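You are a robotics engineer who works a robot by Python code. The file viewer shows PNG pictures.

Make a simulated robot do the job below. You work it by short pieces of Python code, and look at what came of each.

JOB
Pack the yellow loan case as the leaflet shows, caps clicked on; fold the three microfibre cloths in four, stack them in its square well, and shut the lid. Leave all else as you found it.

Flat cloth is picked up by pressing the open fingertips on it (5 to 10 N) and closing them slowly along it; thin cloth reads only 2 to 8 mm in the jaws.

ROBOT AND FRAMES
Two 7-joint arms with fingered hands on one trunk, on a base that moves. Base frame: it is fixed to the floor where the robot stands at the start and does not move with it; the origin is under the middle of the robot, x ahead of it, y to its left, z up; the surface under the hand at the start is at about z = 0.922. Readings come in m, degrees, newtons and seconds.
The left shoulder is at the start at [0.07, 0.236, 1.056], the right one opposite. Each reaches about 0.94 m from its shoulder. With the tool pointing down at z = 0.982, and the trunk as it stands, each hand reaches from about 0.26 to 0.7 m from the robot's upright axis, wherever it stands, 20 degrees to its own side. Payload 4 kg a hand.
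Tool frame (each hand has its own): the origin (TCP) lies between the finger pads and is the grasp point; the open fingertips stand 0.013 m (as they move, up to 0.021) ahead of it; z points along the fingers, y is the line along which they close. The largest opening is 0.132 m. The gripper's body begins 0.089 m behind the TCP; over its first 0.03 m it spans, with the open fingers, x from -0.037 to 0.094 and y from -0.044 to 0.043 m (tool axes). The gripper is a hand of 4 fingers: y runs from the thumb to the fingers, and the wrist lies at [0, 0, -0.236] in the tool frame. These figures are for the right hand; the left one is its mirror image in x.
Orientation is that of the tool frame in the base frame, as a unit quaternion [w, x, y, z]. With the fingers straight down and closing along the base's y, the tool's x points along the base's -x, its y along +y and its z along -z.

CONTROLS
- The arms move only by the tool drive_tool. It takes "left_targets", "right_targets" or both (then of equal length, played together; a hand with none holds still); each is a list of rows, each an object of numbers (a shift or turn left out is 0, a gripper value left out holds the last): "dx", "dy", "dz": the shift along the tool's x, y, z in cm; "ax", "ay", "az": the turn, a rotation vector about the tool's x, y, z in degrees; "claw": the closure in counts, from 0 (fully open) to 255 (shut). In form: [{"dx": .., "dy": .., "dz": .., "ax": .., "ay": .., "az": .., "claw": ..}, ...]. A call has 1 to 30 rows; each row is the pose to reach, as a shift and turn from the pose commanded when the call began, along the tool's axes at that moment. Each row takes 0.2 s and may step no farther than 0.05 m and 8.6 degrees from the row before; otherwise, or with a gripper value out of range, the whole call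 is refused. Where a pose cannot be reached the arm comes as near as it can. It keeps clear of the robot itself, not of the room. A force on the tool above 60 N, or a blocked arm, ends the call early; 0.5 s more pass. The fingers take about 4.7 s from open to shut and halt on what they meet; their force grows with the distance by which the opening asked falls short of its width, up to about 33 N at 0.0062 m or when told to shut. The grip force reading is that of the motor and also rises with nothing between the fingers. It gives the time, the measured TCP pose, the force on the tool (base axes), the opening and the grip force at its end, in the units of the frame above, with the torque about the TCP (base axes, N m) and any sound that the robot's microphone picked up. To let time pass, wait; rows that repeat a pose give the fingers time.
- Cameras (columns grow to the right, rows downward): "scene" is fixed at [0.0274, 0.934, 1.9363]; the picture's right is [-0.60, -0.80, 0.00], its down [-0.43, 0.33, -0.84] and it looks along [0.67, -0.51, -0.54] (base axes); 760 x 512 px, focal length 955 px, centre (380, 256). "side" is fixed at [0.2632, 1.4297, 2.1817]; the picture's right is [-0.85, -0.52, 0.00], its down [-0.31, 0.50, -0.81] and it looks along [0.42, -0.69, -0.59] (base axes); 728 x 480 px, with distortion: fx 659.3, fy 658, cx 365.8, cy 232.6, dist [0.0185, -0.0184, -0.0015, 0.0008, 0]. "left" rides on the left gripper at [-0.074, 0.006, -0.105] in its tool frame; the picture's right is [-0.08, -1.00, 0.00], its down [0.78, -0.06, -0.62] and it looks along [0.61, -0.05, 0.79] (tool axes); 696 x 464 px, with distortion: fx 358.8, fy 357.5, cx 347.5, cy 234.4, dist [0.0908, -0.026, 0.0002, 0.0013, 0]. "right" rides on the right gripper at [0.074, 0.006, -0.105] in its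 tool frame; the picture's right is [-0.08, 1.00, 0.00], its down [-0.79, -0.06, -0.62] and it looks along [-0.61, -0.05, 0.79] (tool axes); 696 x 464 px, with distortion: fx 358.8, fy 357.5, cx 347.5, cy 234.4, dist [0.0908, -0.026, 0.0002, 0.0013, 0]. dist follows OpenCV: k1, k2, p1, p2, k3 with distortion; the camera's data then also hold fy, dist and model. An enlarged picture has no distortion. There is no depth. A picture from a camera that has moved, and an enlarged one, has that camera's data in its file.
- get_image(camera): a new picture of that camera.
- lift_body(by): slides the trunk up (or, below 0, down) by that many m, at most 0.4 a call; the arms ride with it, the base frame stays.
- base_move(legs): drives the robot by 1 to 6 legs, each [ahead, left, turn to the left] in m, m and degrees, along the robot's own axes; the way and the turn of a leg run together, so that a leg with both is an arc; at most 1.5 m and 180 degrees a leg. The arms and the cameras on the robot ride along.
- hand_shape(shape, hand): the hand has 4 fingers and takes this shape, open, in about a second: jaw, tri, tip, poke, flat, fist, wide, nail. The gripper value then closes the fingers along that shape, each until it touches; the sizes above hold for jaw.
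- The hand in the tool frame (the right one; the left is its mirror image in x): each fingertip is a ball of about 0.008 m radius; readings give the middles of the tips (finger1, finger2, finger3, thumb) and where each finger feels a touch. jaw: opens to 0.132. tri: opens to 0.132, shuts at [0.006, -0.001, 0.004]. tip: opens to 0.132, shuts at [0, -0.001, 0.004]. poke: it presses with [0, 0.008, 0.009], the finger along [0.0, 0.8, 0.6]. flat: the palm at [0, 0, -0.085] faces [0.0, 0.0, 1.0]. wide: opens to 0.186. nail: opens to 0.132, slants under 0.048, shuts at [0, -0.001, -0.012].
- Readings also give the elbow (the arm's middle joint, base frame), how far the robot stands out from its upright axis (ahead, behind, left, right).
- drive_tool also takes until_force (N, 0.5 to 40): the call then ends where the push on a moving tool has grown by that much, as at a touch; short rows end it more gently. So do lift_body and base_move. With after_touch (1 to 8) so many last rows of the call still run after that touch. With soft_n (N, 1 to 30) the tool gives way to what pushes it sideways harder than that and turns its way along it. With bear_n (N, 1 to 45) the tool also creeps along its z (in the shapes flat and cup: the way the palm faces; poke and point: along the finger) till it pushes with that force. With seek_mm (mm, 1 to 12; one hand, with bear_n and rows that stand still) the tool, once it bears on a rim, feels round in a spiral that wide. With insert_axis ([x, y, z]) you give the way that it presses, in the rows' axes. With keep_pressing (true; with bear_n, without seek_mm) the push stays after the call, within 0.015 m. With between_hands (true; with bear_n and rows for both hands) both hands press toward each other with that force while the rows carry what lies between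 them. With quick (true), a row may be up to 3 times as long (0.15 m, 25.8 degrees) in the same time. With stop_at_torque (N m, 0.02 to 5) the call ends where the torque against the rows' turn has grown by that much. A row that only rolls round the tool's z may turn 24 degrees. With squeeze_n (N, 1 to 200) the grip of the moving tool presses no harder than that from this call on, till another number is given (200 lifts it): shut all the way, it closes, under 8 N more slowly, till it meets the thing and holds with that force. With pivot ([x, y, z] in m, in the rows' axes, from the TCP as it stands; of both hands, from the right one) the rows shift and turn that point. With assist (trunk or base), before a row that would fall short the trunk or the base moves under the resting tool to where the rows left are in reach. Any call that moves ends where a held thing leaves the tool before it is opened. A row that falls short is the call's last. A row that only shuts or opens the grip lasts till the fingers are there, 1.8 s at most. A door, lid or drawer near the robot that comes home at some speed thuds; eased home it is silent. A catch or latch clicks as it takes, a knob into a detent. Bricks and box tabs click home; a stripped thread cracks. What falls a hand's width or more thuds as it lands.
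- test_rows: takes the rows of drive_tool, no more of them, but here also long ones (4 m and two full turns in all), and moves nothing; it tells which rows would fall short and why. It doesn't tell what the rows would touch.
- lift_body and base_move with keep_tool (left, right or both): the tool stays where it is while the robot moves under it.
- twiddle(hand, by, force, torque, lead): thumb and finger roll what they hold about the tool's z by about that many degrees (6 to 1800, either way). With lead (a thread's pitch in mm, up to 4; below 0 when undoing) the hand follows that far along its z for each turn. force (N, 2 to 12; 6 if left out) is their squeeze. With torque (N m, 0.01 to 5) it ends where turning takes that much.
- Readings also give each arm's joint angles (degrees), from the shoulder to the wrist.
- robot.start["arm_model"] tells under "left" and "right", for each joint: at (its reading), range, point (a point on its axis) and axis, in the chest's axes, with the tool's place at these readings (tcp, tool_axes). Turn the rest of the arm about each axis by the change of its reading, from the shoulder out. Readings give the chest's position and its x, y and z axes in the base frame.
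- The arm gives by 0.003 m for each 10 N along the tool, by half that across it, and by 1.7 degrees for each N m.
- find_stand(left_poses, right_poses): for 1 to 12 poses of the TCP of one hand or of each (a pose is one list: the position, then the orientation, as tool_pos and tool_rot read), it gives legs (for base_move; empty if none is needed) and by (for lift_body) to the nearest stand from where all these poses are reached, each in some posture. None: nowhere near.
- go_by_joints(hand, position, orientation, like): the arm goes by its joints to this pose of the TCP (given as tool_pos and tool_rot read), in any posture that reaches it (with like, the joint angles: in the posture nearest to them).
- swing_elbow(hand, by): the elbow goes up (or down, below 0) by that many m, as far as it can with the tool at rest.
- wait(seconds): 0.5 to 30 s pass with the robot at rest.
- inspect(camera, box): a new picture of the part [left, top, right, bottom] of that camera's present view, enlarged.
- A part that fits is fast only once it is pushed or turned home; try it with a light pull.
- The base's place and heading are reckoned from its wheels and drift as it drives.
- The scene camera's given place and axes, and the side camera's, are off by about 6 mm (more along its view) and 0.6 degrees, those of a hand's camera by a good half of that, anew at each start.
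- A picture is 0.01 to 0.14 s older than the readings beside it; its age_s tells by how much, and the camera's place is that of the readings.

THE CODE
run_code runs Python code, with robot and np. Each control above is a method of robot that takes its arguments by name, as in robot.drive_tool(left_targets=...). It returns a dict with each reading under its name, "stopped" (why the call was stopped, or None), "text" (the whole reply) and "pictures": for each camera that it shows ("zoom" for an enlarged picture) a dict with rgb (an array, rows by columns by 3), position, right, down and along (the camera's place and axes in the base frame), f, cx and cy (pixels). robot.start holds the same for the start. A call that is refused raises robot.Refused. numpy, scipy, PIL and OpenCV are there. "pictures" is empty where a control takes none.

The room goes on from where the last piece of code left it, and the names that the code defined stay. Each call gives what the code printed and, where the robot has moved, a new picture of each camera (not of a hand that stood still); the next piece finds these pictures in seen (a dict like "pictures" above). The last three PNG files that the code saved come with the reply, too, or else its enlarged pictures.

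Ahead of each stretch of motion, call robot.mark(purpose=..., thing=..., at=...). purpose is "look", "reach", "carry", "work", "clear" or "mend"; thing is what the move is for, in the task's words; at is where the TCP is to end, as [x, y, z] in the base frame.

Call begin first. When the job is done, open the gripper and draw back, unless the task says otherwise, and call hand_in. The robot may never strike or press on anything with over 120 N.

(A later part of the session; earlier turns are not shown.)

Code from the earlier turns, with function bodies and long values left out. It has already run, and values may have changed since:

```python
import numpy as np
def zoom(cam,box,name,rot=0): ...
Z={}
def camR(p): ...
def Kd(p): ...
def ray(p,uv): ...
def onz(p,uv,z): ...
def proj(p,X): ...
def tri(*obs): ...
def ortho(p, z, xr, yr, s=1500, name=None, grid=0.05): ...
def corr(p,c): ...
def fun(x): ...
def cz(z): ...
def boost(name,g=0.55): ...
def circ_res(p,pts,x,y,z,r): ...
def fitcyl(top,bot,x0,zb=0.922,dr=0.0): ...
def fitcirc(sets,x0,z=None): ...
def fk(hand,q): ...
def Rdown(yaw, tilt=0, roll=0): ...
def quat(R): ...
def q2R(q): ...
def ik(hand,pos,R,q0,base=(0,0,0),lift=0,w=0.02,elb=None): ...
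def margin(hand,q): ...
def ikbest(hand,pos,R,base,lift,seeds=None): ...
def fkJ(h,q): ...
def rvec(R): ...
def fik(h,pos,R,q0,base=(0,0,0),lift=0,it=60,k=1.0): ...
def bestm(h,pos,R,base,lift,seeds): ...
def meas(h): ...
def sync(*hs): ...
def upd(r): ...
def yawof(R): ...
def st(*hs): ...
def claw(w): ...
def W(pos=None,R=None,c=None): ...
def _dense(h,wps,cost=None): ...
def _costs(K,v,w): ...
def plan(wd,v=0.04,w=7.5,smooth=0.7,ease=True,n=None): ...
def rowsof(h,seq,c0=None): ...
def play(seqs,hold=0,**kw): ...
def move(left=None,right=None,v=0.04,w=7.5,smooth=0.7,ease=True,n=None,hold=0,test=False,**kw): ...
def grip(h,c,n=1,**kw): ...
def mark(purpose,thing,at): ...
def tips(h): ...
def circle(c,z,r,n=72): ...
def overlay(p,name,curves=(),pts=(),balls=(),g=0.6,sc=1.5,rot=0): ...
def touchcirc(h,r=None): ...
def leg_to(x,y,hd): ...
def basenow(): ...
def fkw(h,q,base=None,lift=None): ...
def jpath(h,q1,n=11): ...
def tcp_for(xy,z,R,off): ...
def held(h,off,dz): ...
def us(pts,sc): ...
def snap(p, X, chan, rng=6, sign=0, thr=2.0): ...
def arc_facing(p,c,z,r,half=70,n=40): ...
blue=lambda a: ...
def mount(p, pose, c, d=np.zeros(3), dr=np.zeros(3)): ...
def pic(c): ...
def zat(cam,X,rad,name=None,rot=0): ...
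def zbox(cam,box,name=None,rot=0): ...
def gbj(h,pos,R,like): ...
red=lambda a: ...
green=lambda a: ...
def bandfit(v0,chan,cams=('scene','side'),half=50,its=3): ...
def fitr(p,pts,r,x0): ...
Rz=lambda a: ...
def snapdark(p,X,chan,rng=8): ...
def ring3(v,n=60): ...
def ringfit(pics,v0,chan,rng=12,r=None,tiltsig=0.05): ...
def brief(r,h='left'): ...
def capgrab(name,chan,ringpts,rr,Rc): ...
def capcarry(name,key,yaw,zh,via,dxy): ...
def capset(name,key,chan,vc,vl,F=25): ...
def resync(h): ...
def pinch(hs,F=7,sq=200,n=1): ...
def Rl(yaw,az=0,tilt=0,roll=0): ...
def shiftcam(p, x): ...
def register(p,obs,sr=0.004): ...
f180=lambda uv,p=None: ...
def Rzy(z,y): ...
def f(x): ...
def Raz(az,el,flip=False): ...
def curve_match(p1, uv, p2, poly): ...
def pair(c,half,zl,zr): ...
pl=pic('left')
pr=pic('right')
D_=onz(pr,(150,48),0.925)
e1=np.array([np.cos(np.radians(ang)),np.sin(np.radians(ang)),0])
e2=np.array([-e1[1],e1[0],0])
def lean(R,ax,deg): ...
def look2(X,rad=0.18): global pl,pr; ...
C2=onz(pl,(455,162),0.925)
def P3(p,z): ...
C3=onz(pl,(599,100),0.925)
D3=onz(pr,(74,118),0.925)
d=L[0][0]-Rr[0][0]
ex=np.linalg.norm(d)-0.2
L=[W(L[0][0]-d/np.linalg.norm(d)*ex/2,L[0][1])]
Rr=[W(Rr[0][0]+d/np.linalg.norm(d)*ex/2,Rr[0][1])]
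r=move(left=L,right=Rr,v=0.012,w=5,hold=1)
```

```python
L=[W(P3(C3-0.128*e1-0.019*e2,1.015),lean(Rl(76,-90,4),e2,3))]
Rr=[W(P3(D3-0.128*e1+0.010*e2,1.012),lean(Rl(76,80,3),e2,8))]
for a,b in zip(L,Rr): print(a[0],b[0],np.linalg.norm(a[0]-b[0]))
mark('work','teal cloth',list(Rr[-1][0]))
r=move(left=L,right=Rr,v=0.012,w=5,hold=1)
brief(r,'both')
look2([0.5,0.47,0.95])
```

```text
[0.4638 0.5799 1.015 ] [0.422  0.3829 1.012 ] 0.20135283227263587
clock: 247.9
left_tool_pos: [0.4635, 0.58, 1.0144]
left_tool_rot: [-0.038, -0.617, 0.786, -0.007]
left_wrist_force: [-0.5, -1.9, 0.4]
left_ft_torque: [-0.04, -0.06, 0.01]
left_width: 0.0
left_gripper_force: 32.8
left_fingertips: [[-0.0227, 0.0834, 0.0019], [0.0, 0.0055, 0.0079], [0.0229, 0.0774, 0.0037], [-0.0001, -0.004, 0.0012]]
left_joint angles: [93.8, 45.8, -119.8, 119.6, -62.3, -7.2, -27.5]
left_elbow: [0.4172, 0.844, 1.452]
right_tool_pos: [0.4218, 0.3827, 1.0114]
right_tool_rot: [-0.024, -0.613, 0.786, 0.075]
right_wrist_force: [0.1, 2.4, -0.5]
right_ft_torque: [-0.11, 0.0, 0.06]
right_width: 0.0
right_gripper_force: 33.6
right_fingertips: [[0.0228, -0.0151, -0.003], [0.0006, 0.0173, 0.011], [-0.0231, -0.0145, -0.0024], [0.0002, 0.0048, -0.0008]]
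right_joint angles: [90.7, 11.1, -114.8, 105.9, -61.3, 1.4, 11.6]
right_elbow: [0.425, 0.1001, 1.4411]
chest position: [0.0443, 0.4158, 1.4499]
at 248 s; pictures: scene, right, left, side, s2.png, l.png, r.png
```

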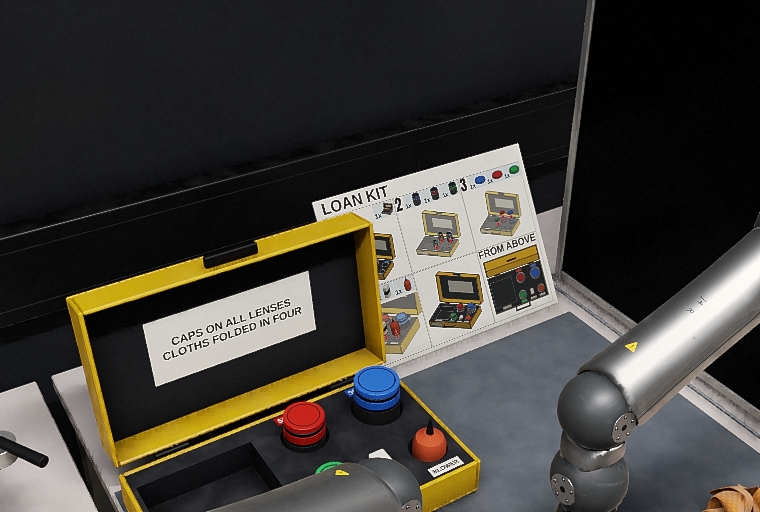

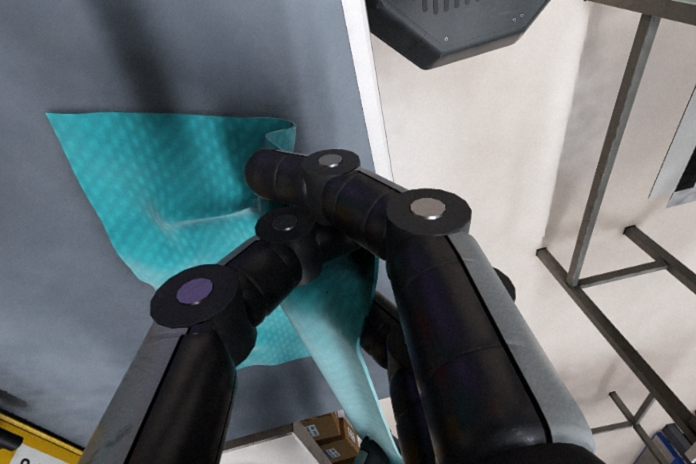

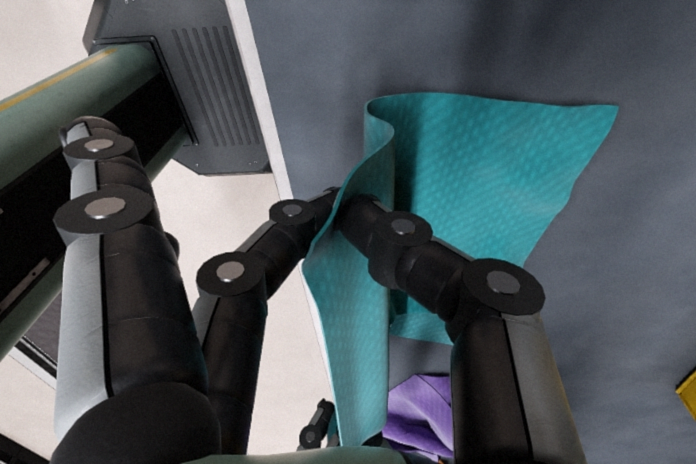

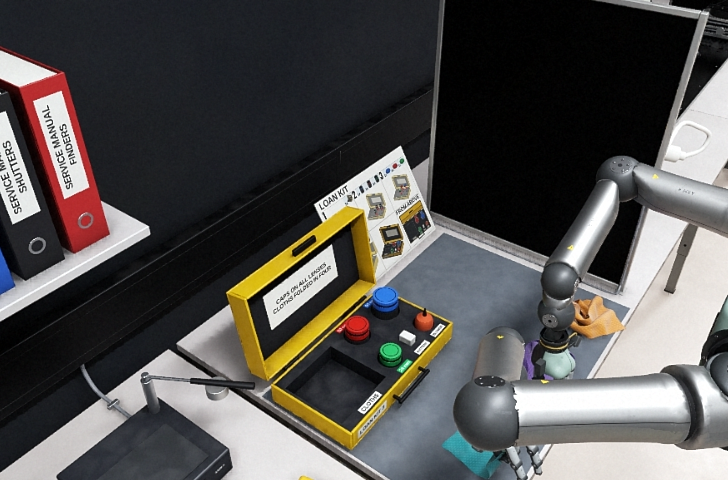

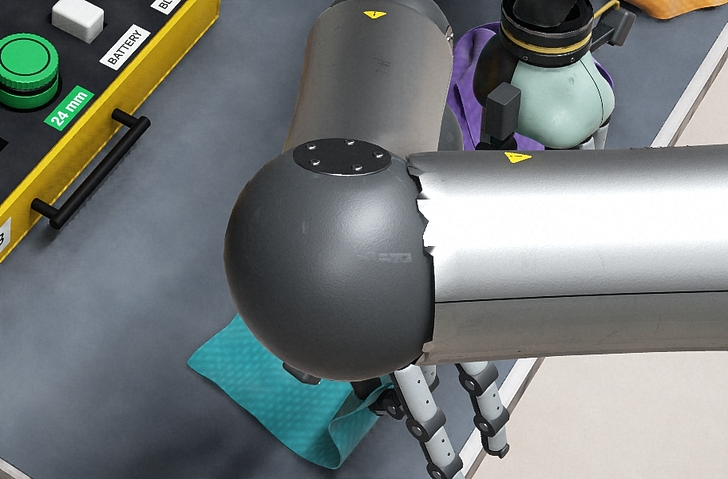

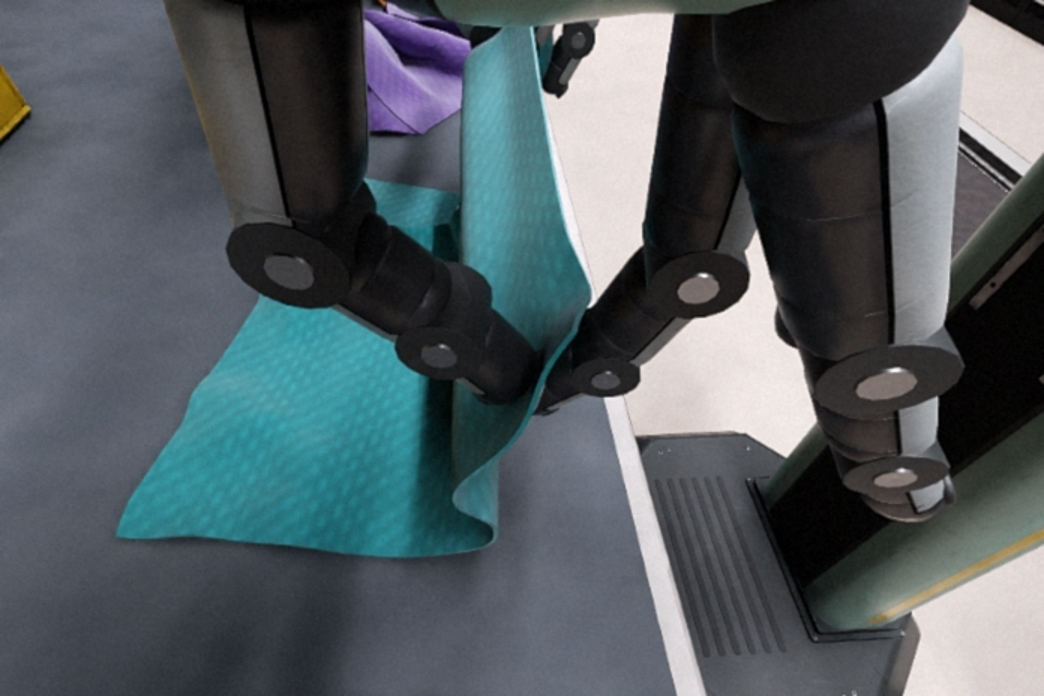

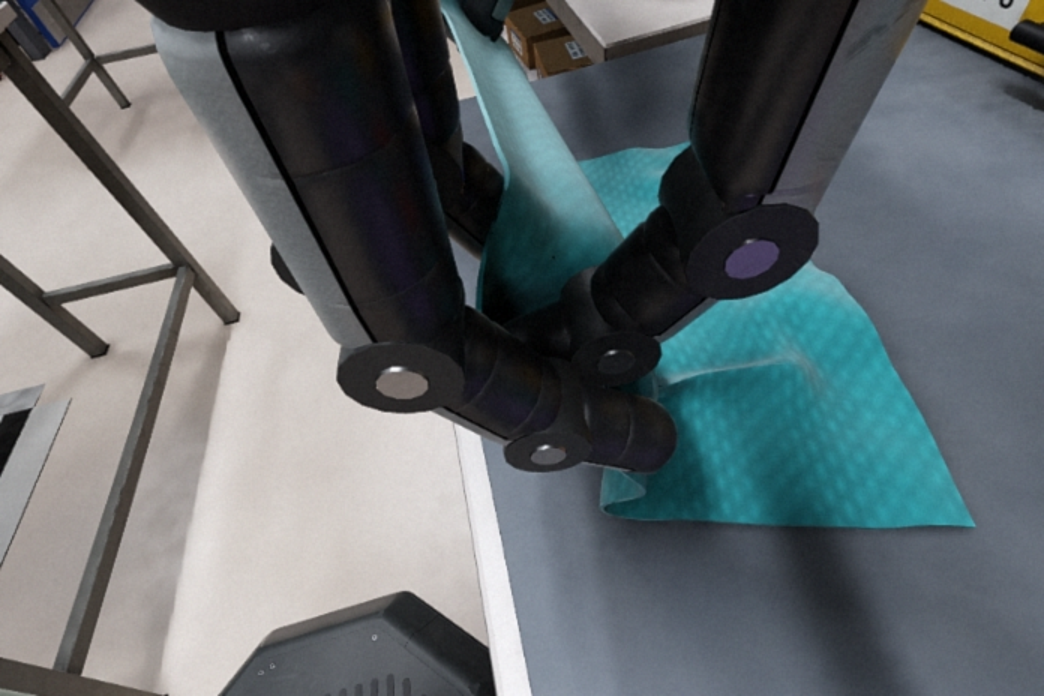

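```python
C4=onz(pl,(618,106),0.925); D4=onz(pr,(46,113),0.925)
kl=onz(pl,(367,104),0.932); kr=onz(pr,(295,124),0.932)
print(C4,D4,kl,kr,np.linalg.norm(C4-kl),np.linalg.norm(D4-kr),np.linalg.norm(C4-D4))
print(onz(Z['s2'],(187,362),0.925),onz(Z['s2'],(337,468),0.93))
```

```text
[0.5937 0.5657 0.925 ] [0.5345 0.335  0.925 ] [0.4706 0.5903 0.932 ] [0.431  0.3765 0.932 ] 0.12565131915569336 0.11178966253744094 0.23824527599991663
[0.5962 0.5535 0.925 ] [0.4725 0.5799 0.93  ]
at 248 s; pictures: none, as the robot has not moved
```

```python
L=[W(P3(C4-0.085*e1-0.019*e2,1.005),lean(Rl(76,-90,3),e2,10)),W(P3(C4-0.05*e1-0.019*e2,0.978),lean(Rl(76,-90,3),e2,20)),W(P3(C4-0.033*e1-0.019*e2,0.952),lean(Rl(76,-90,2),e2,28))]
Rr=[W(P3(D4-0.08*e1+0.018*e2,1.003),lean(Rl(76,80,2),e2,10)),W(P3(D4-0.043*e1+0.018*e2,0.976),lean(Rl(76,80,1),e2,15)),W(P3(D4-0.023*e1+0.018*e2,0.95),lean(Rl(76,80,0),e2,20))]
for a,b in zip(L,Rr): print(a[0],b[0],np.linalg.norm(a[0]-b[0]))
mark('work','teal cloth',list(L[-1][0]))
r=move(left=L,right=Rr,v=0.012,w=4,hold=1)
brief(r,'both')
look2([0.53,0.47,0.95])
```

```text
[0.5066 0.5679 1.005 ] [0.4612 0.3718 1.003 ] 0.2012793996651692
[0.5406 0.5594 0.978 ] [0.4972 0.3628 0.976 ] 0.20132346841349114
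[0.5571 0.5553 0.952 ] [0.5166 0.358  0.95  ] 0.20142679126853644
clock: 251.4
left_tool_pos: [0.5564, 0.5551, 0.9521]
left_tool_rot: [-0.159, -0.601, 0.763, 0.176]
left_wrist_force: [0.0, -0.9, 0.8]
left_ft_torque: [-0.09, -0.08, 0.04]
left_width: 0.0
left_gripper_force: 32.7
left_fingertips: [[-0.0227, 0.0834, 0.0019], [0.0, 0.0055, 0.0079], [0.0229, 0.0774, 0.0037], [-0.0001, -0.004, 0.0012]]
left_joint angles: [82.3, 10.6, -128.5, 54.1, -73.9, 34.2, -55.5]
left_elbow: [0.475, 0.6469, 1.393]
right_tool_pos: [0.5168, 0.3576, 0.9495]
right_tool_rot: [-0.108, -0.607, 0.776, 0.136]
right_wrist_force: [-0.1, 1.7, -0.2]
right_ft_torque: [-0.09, -0.01, 0.09]
right_width: 0.0
right_gripper_force: 33.1
right_fingertips: [[0.0228, -0.0151, -0.003], [0.0006, 0.0173, 0.011], [-0.0231, -0.0145, -0.0024], [0.0007, 0.0048, -0.0016]]
right_joint angles: [83.0, -0.4, -123.5, 63.1, -62.0, 27.1, -15.6]
right_elbow: [0.428, 0.167, 1.3991]
chest position: [0.0453, 0.4153, 1.4585]
at 251 s; pictures: scene, right, left, side, s2.png, l.png, r.png
```

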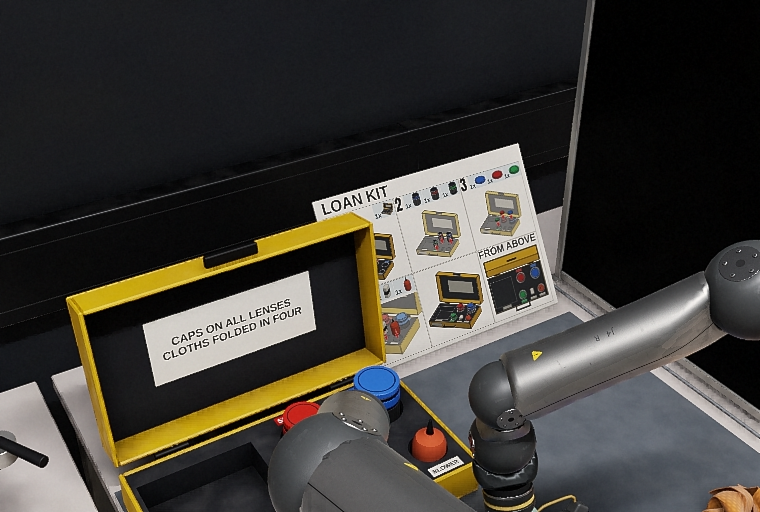

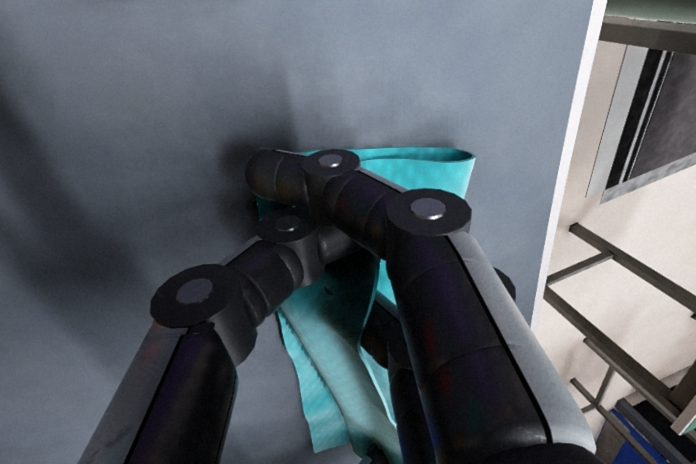

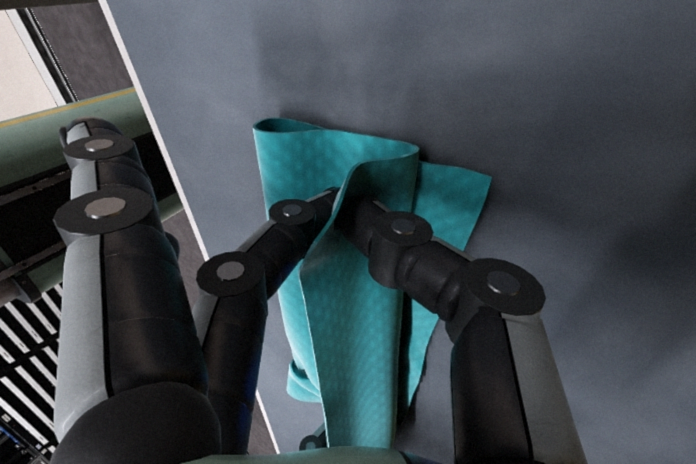

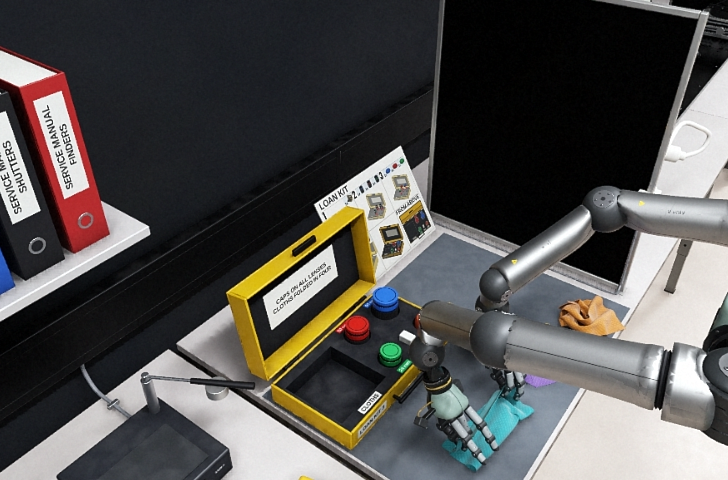

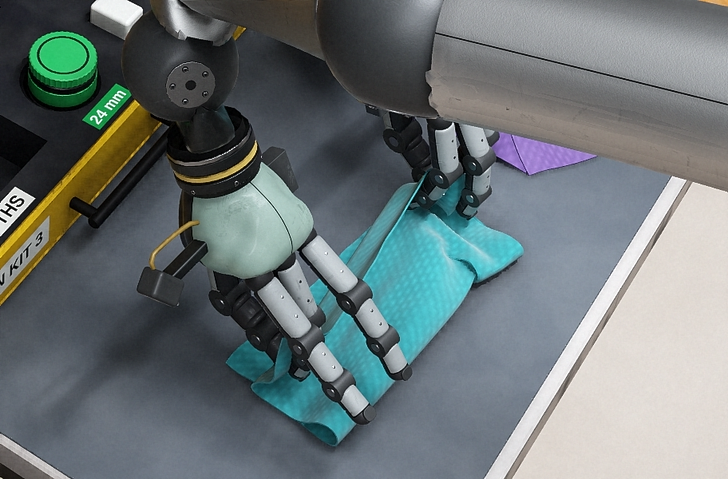

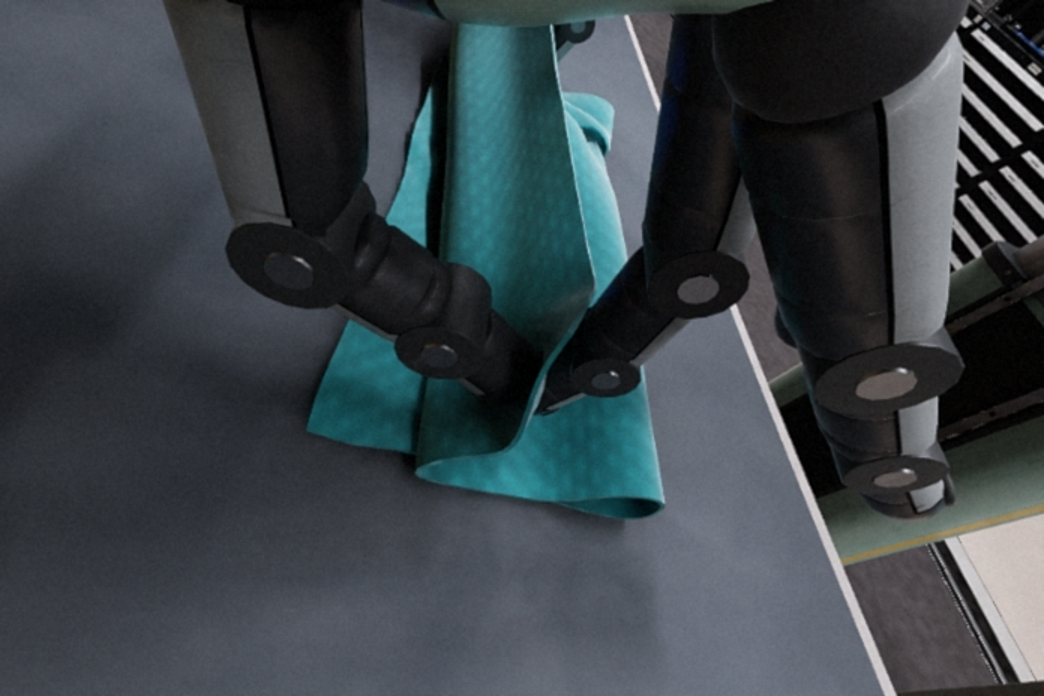

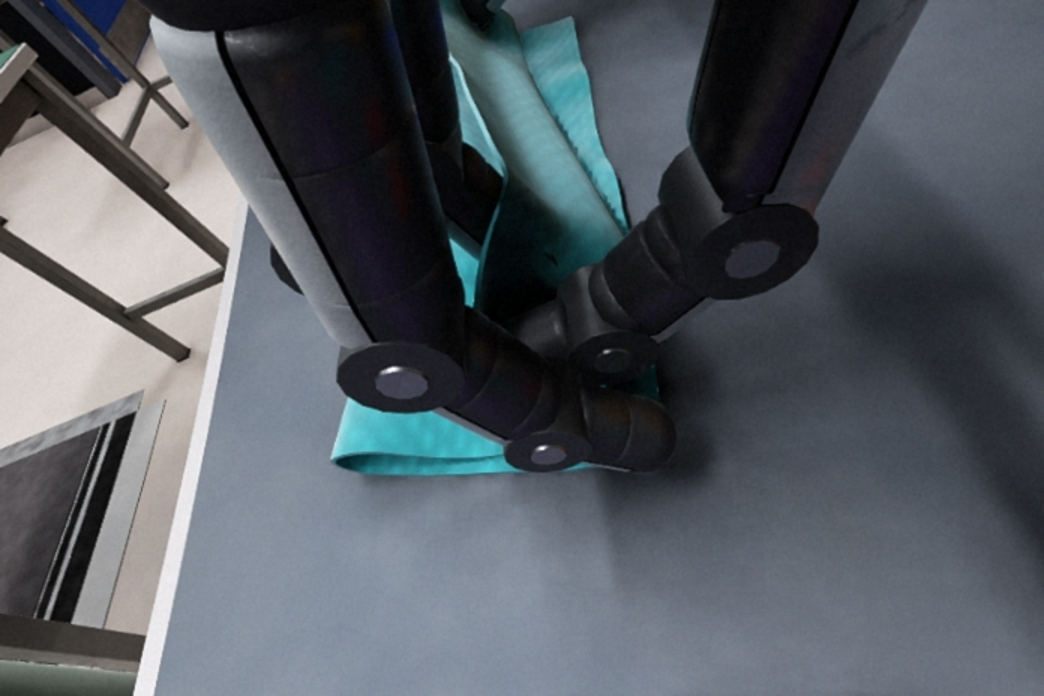

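```python
C5=onz(pl,(492,177),0.925)
kl=onz(pl,(253,127),0.934); kr=onz(pr,(475,158),0.932); bl=onz(pl,(419,149),0.93)
print(C5,kl,np.linalg.norm(C5-kl),kr,np.linalg.norm(D4-kr),bl)
print(onz(Z['s2'],(225,359),0.925),onz(Z['s2'],(335,440),0.932),onz(Z['s2'],(523,250),0.932),onz(Z['s2'],(252,388),0.93))
Z['l1']=zbox('left',[220,90,520,290],'l.png',180)
print(tips('left'))
```

```text
[0.5997 0.565  0.925 ] [0.5054 0.5839 0.934 ] 0.09654069221023596 [0.4492 0.3732 0.932 ] 0.09382079391392471 [0.576  0.5762 0.93  ]
[0.5979 0.552  0.925 ] [0.5045 0.5763 0.932 ] [0.4513 0.3579 0.932 ] [0.5703 0.567  0.93  ]
[[0.4888 0.5953 0.9881]
 [0.5481 0.5569 0.9476]
 [0.4828 0.5498 0.9851]
 [0.5593 0.5544 0.9492]]
at 251 s; pictures: l.png
```

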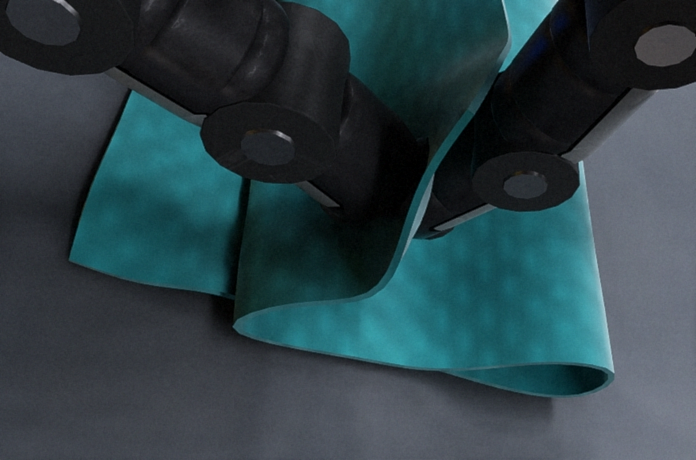

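```python
def lw(d,h,ln): return W(P3(C4-d*e1-0.019*e2,0.925+h),lean(Rl(76,-90,3),e2,ln))
def rw(d,h,ln): return W(P3(D4-d*e1+0.018*e2,0.925+h),lean(Rl(76,80,2),e2,ln))
L=[lw(0.085,0.085,15),lw(0.13,0.085,8),lw(0.16,0.07,8)]
Rr=[rw(0.085,0.085,15),rw(0.135,0.085,15),rw(0.172,0.065,18)]
for a,b in zip(L,Rr): print(a[0],b[0],np.linalg.norm(a[0]-b[0]))
mark('mend','teal cloth',list(L[-1][0]))
r=move(left=L,right=Rr,v=0.016,w=4,hold=0)
brief(r,'both')
look2([0.53,0.47,0.95])
```

```text
[0.5066 0.5679 1.01  ] [0.4564 0.373  1.01  ] 0.20124622038290135
[0.4629 0.5788 1.01  ] [0.4079 0.3851 1.01  ] 0.2013471770530584
[0.4338 0.586  0.995 ] [0.372 0.394 0.99 ] 0.2017587370886351
clock: 255.0
left_tool_pos: [0.4332, 0.587, 0.9949]
left_tool_rot: [-0.061, -0.614, 0.786, 0.035]
left_wrist_force: [-0.1, -1.0, 0.8]
left_ft_torque: [-0.08, -0.01, 0.04]
left_width: 0.0
left_gripper_force: 32.4
left_fingertips: [[-0.0227, 0.0834, 0.0019], [0.0, 0.0055, 0.0079], [0.0229, 0.0774, 0.0037], [-0.0003, -0.0041, 0.0007]]
left_joint angles: [88.3, 44.6, -118.7, 117.7, -64.4, -6.7, -27.9]
left_elbow: [0.4199, 0.8381, 1.436]
right_tool_pos: [0.3715, 0.3937, 0.9898]
right_tool_rot: [-0.083, -0.607, 0.779, 0.134]
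right_wrist_force: [0.5, 2.0, -0.1]
right_ft_torque: [-0.13, 0.05, 0.09]
right_width: 0.0
right_gripper_force: 33.0
right_fingertips: [[0.0228, -0.0151, -0.003], [0.0006, 0.0173, 0.011], [-0.0231, -0.0145, -0.0024], [0.0007, 0.0048, -0.0016]]
right_joint angles: [84.0, 10.3, -114.4, 102.9, -61.3, 6.0, 9.6]
right_elbow: [0.4229, 0.1049, 1.4089]
chest position: [0.0442, 0.4161, 1.4581]
at 255 s; pictures: scene, right, left, side, s2.png, l.png, r.png
```

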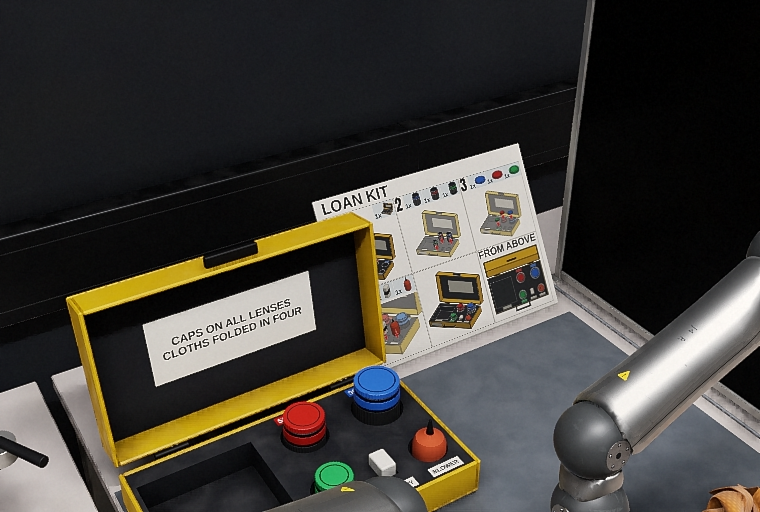

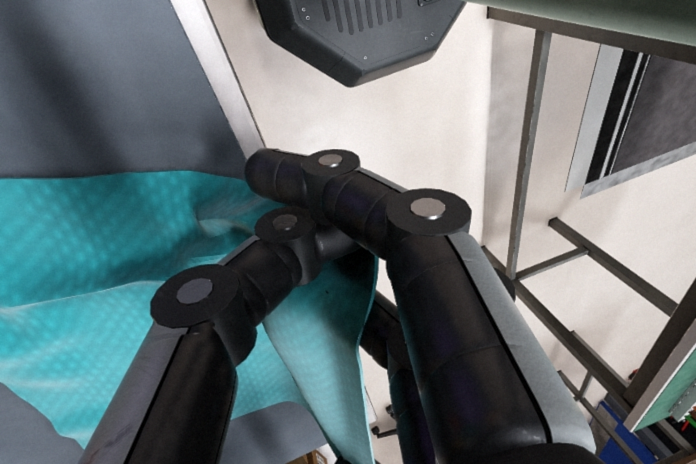

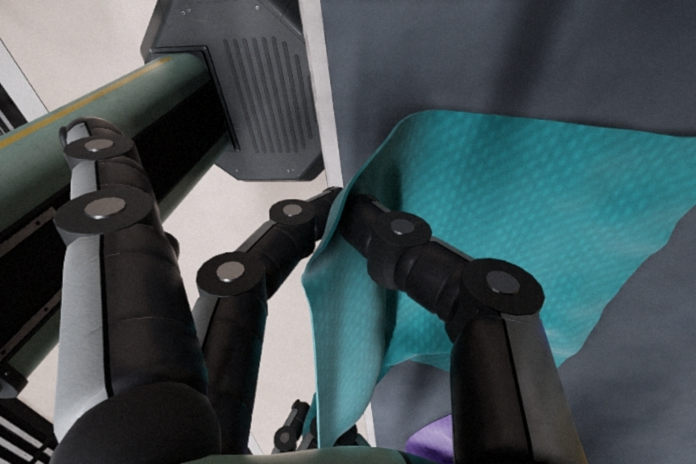

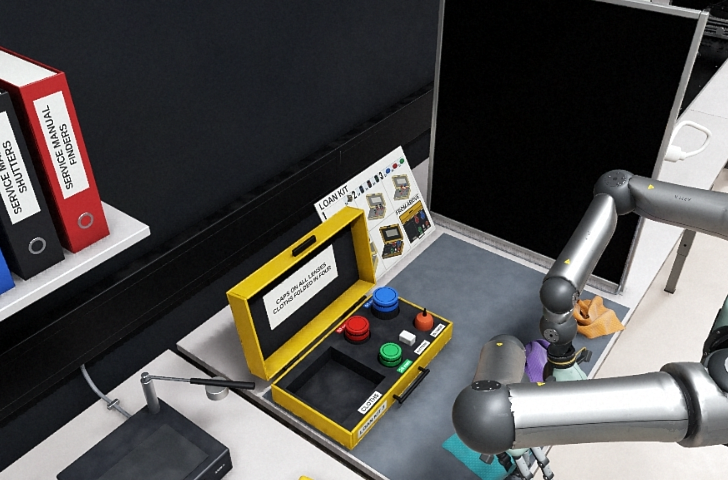

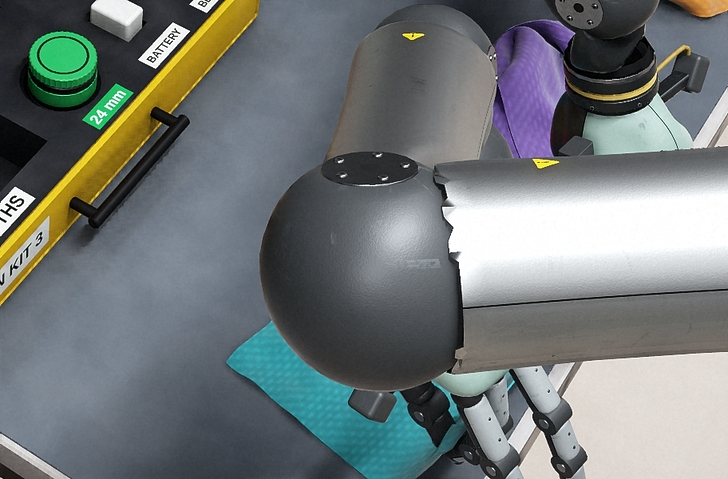

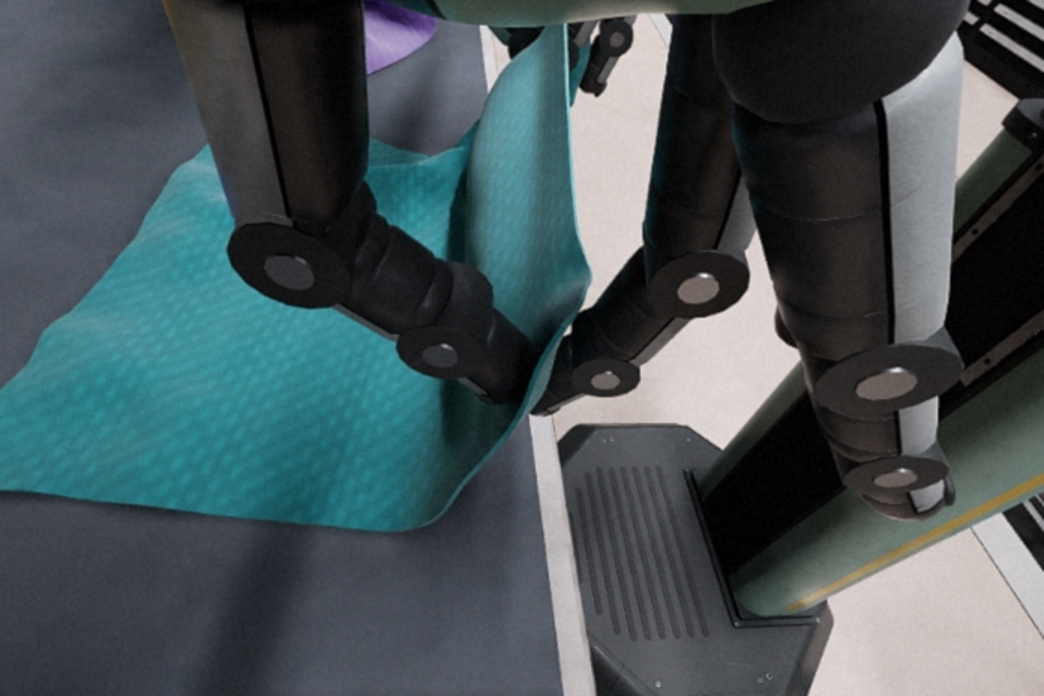

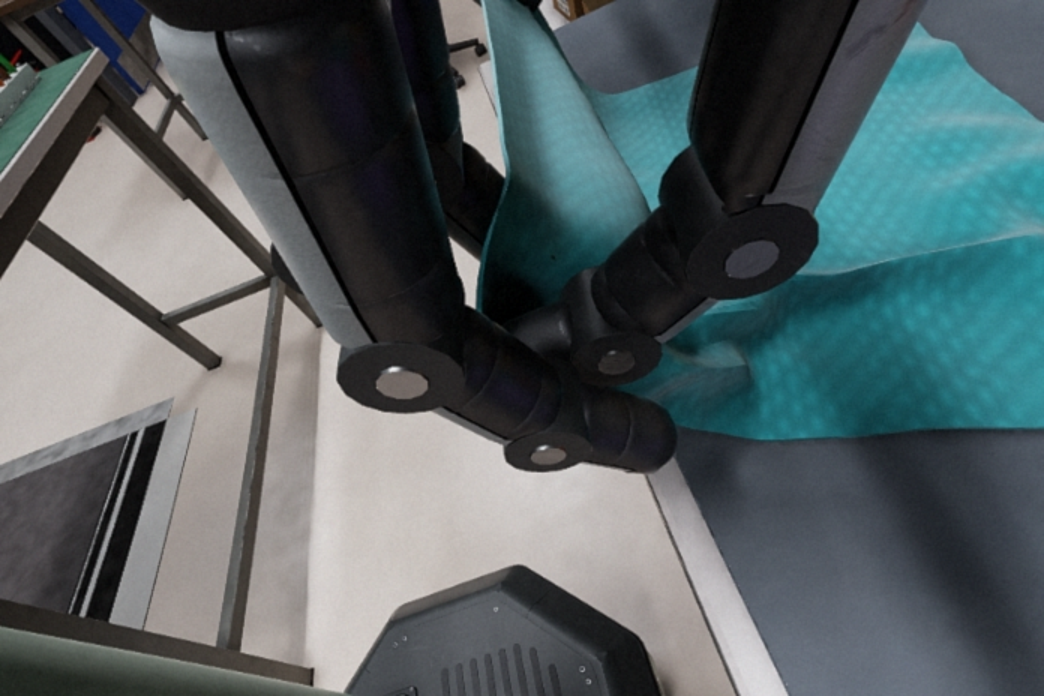

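```python
L=[lw(0.112,0.072,12),lw(0.066,0.03,22),lw(0.04,0.023,28)]
Rr=[rw(0.112,0.07,12),rw(0.064,0.03,18),rw(0.034,0.023,24)]
mark('work','teal cloth',list(L[-1][0]))
r=move(left=L,right=Rr,v=0.012,w=4,hold=0,smooth=0.4)
brief(r,'both')
look2([0.53,0.47,0.95])
```

```text
clock: 259.2
left_tool_pos: [0.5501, 0.5568, 0.9472]
left_tool_rot: [-0.164, -0.603, 0.761, 0.171]
left_wrist_force: [0.4, -1.2, 0.9]
left_ft_torque: [-0.05, -0.03, 0.04]
left_width: 0.0
left_gripper_force: 33.0
left_fingertips: [[-0.0227, 0.0834, 0.0019], [0.0, 0.0055, 0.0079], [0.0229, 0.0774, 0.0037], [-0.0003, -0.0041, 0.0007]]
left_joint angles: [81.5, 12.7, -126.0, 56.2, -74.0, 31.8, -54.9]
left_elbow: [0.474, 0.659, 1.389]
right_tool_pos: [0.5067, 0.3603, 0.9476]
right_tool_rot: [-0.115, -0.598, 0.774, 0.175]
right_wrist_force: [0.1, 2.2, -0.2]
right_ft_torque: [-0.14, 0.03, 0.13]
right_width: 0.0
right_gripper_force: 32.9
right_fingertips: [[0.0228, -0.0151, -0.003], [0.0006, 0.0173, 0.011], [-0.0231, -0.0145, -0.0024], [0.0007, 0.0048, -0.0016]]
right_joint angles: [81.3, 0.6, -121.9, 61.4, -63.0, 30.2, -17.9]
right_elbow: [0.426, 0.1619, 1.389]
chest position: [0.0455, 0.4151, 1.4579]
at 259 s; pictures: scene, right, left, side, s2.png, l.png, r.png
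```

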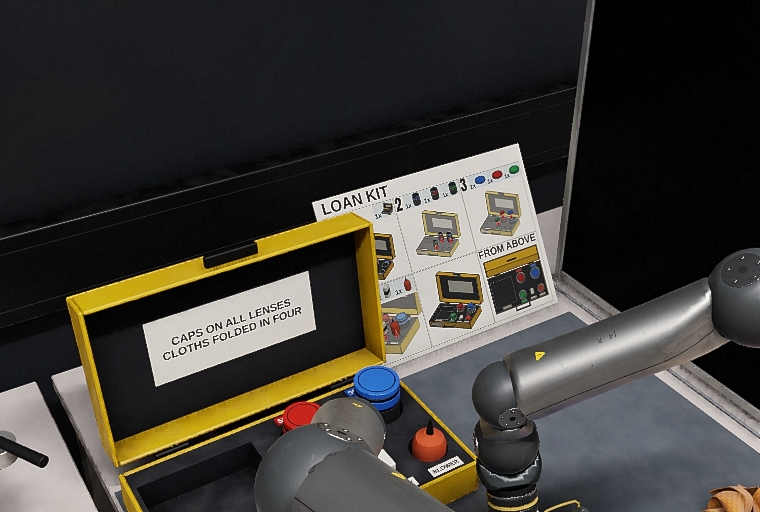

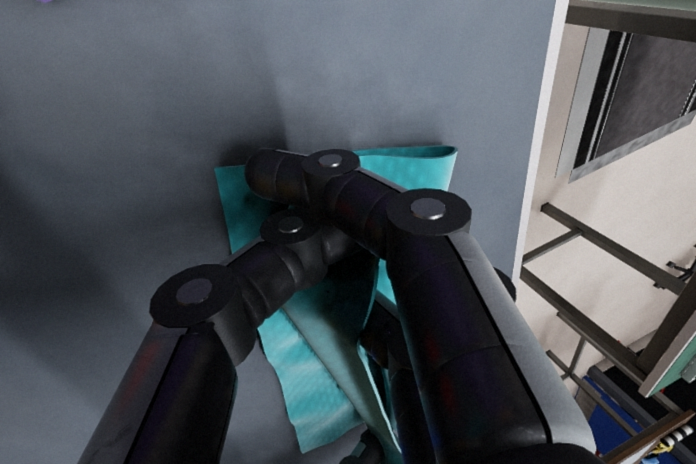

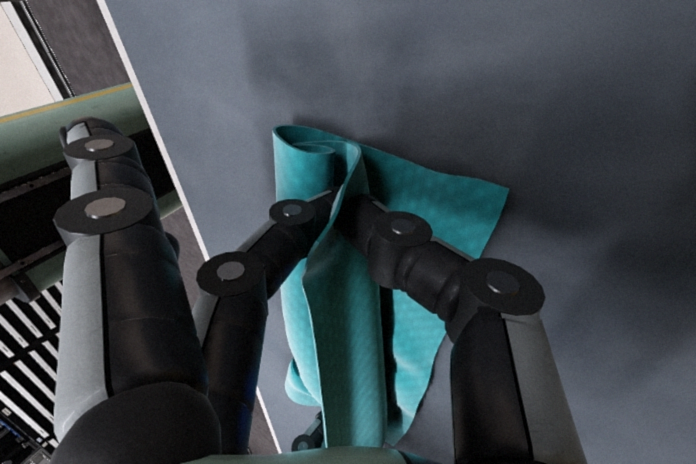

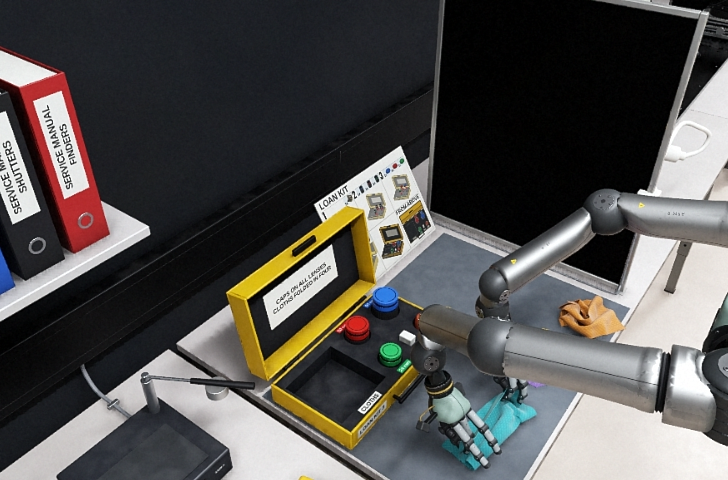

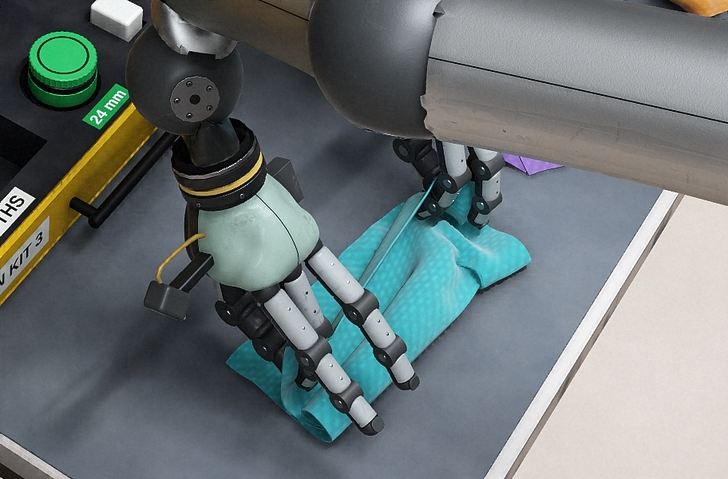

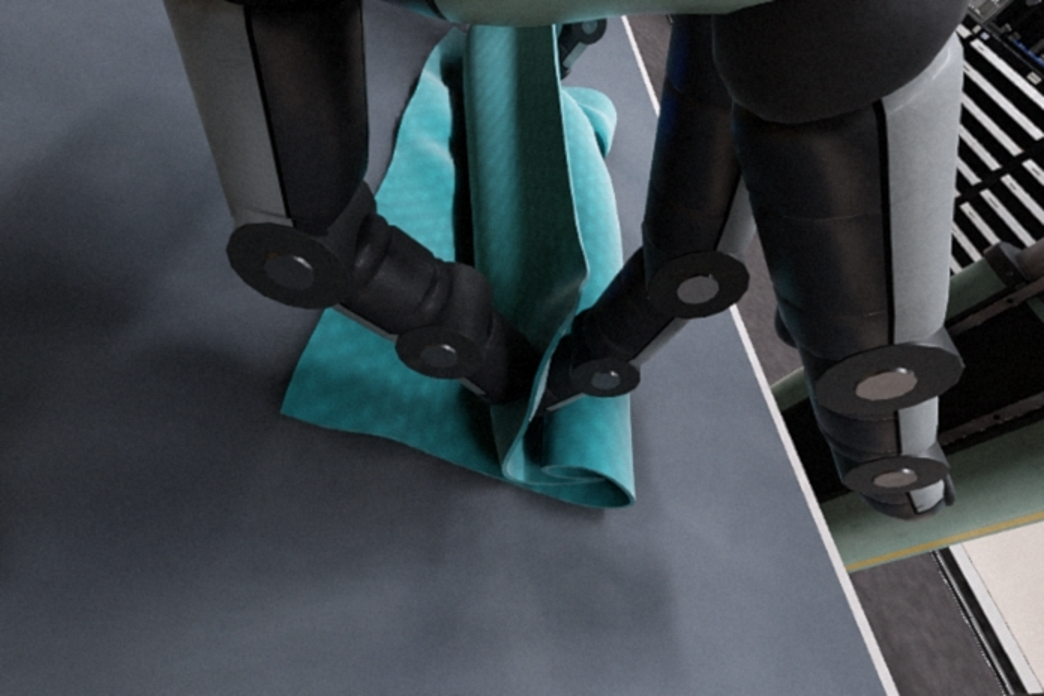

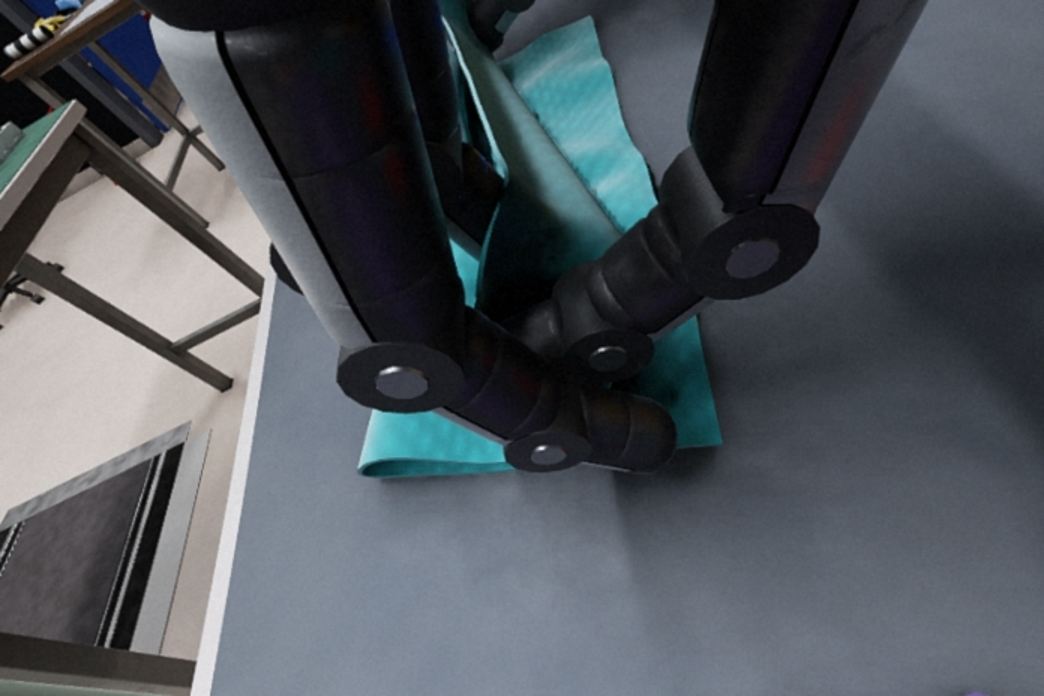

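```python
C6=onz(pl,(509,188),0.925); D6=onz(pr,(215,167),0.925)
kl=onz(pl,(273,130),0.934); kr=onz(pr,(457,150),0.932)
print(C6,kl,np.linalg.norm(C6-kl),D6,kr,np.linalg.norm(D6-kr),np.linalg.norm(C6-D6))
Z['l1']=zbox('left',[250,100,520,280],'l.png',180)
Z['s1']=zat('side',np.array([0.54,0.56,0.94]),0.06,'s1.png')
Z['s3']=zat('side',np.array([0.49,0.39,0.94]),0.07,'s3.png')
```

```text
[0.5993 0.5662 0.925 ] [0.5136 0.5863 0.934 ] 0.08847737151405045 [0.5327 0.3328 0.925 ] [0.4444 0.3723 0.932 ] 0.09690281374612787 0.24271279694029174
at 262 s; pictures: l.png, s1.png, s3.png
```

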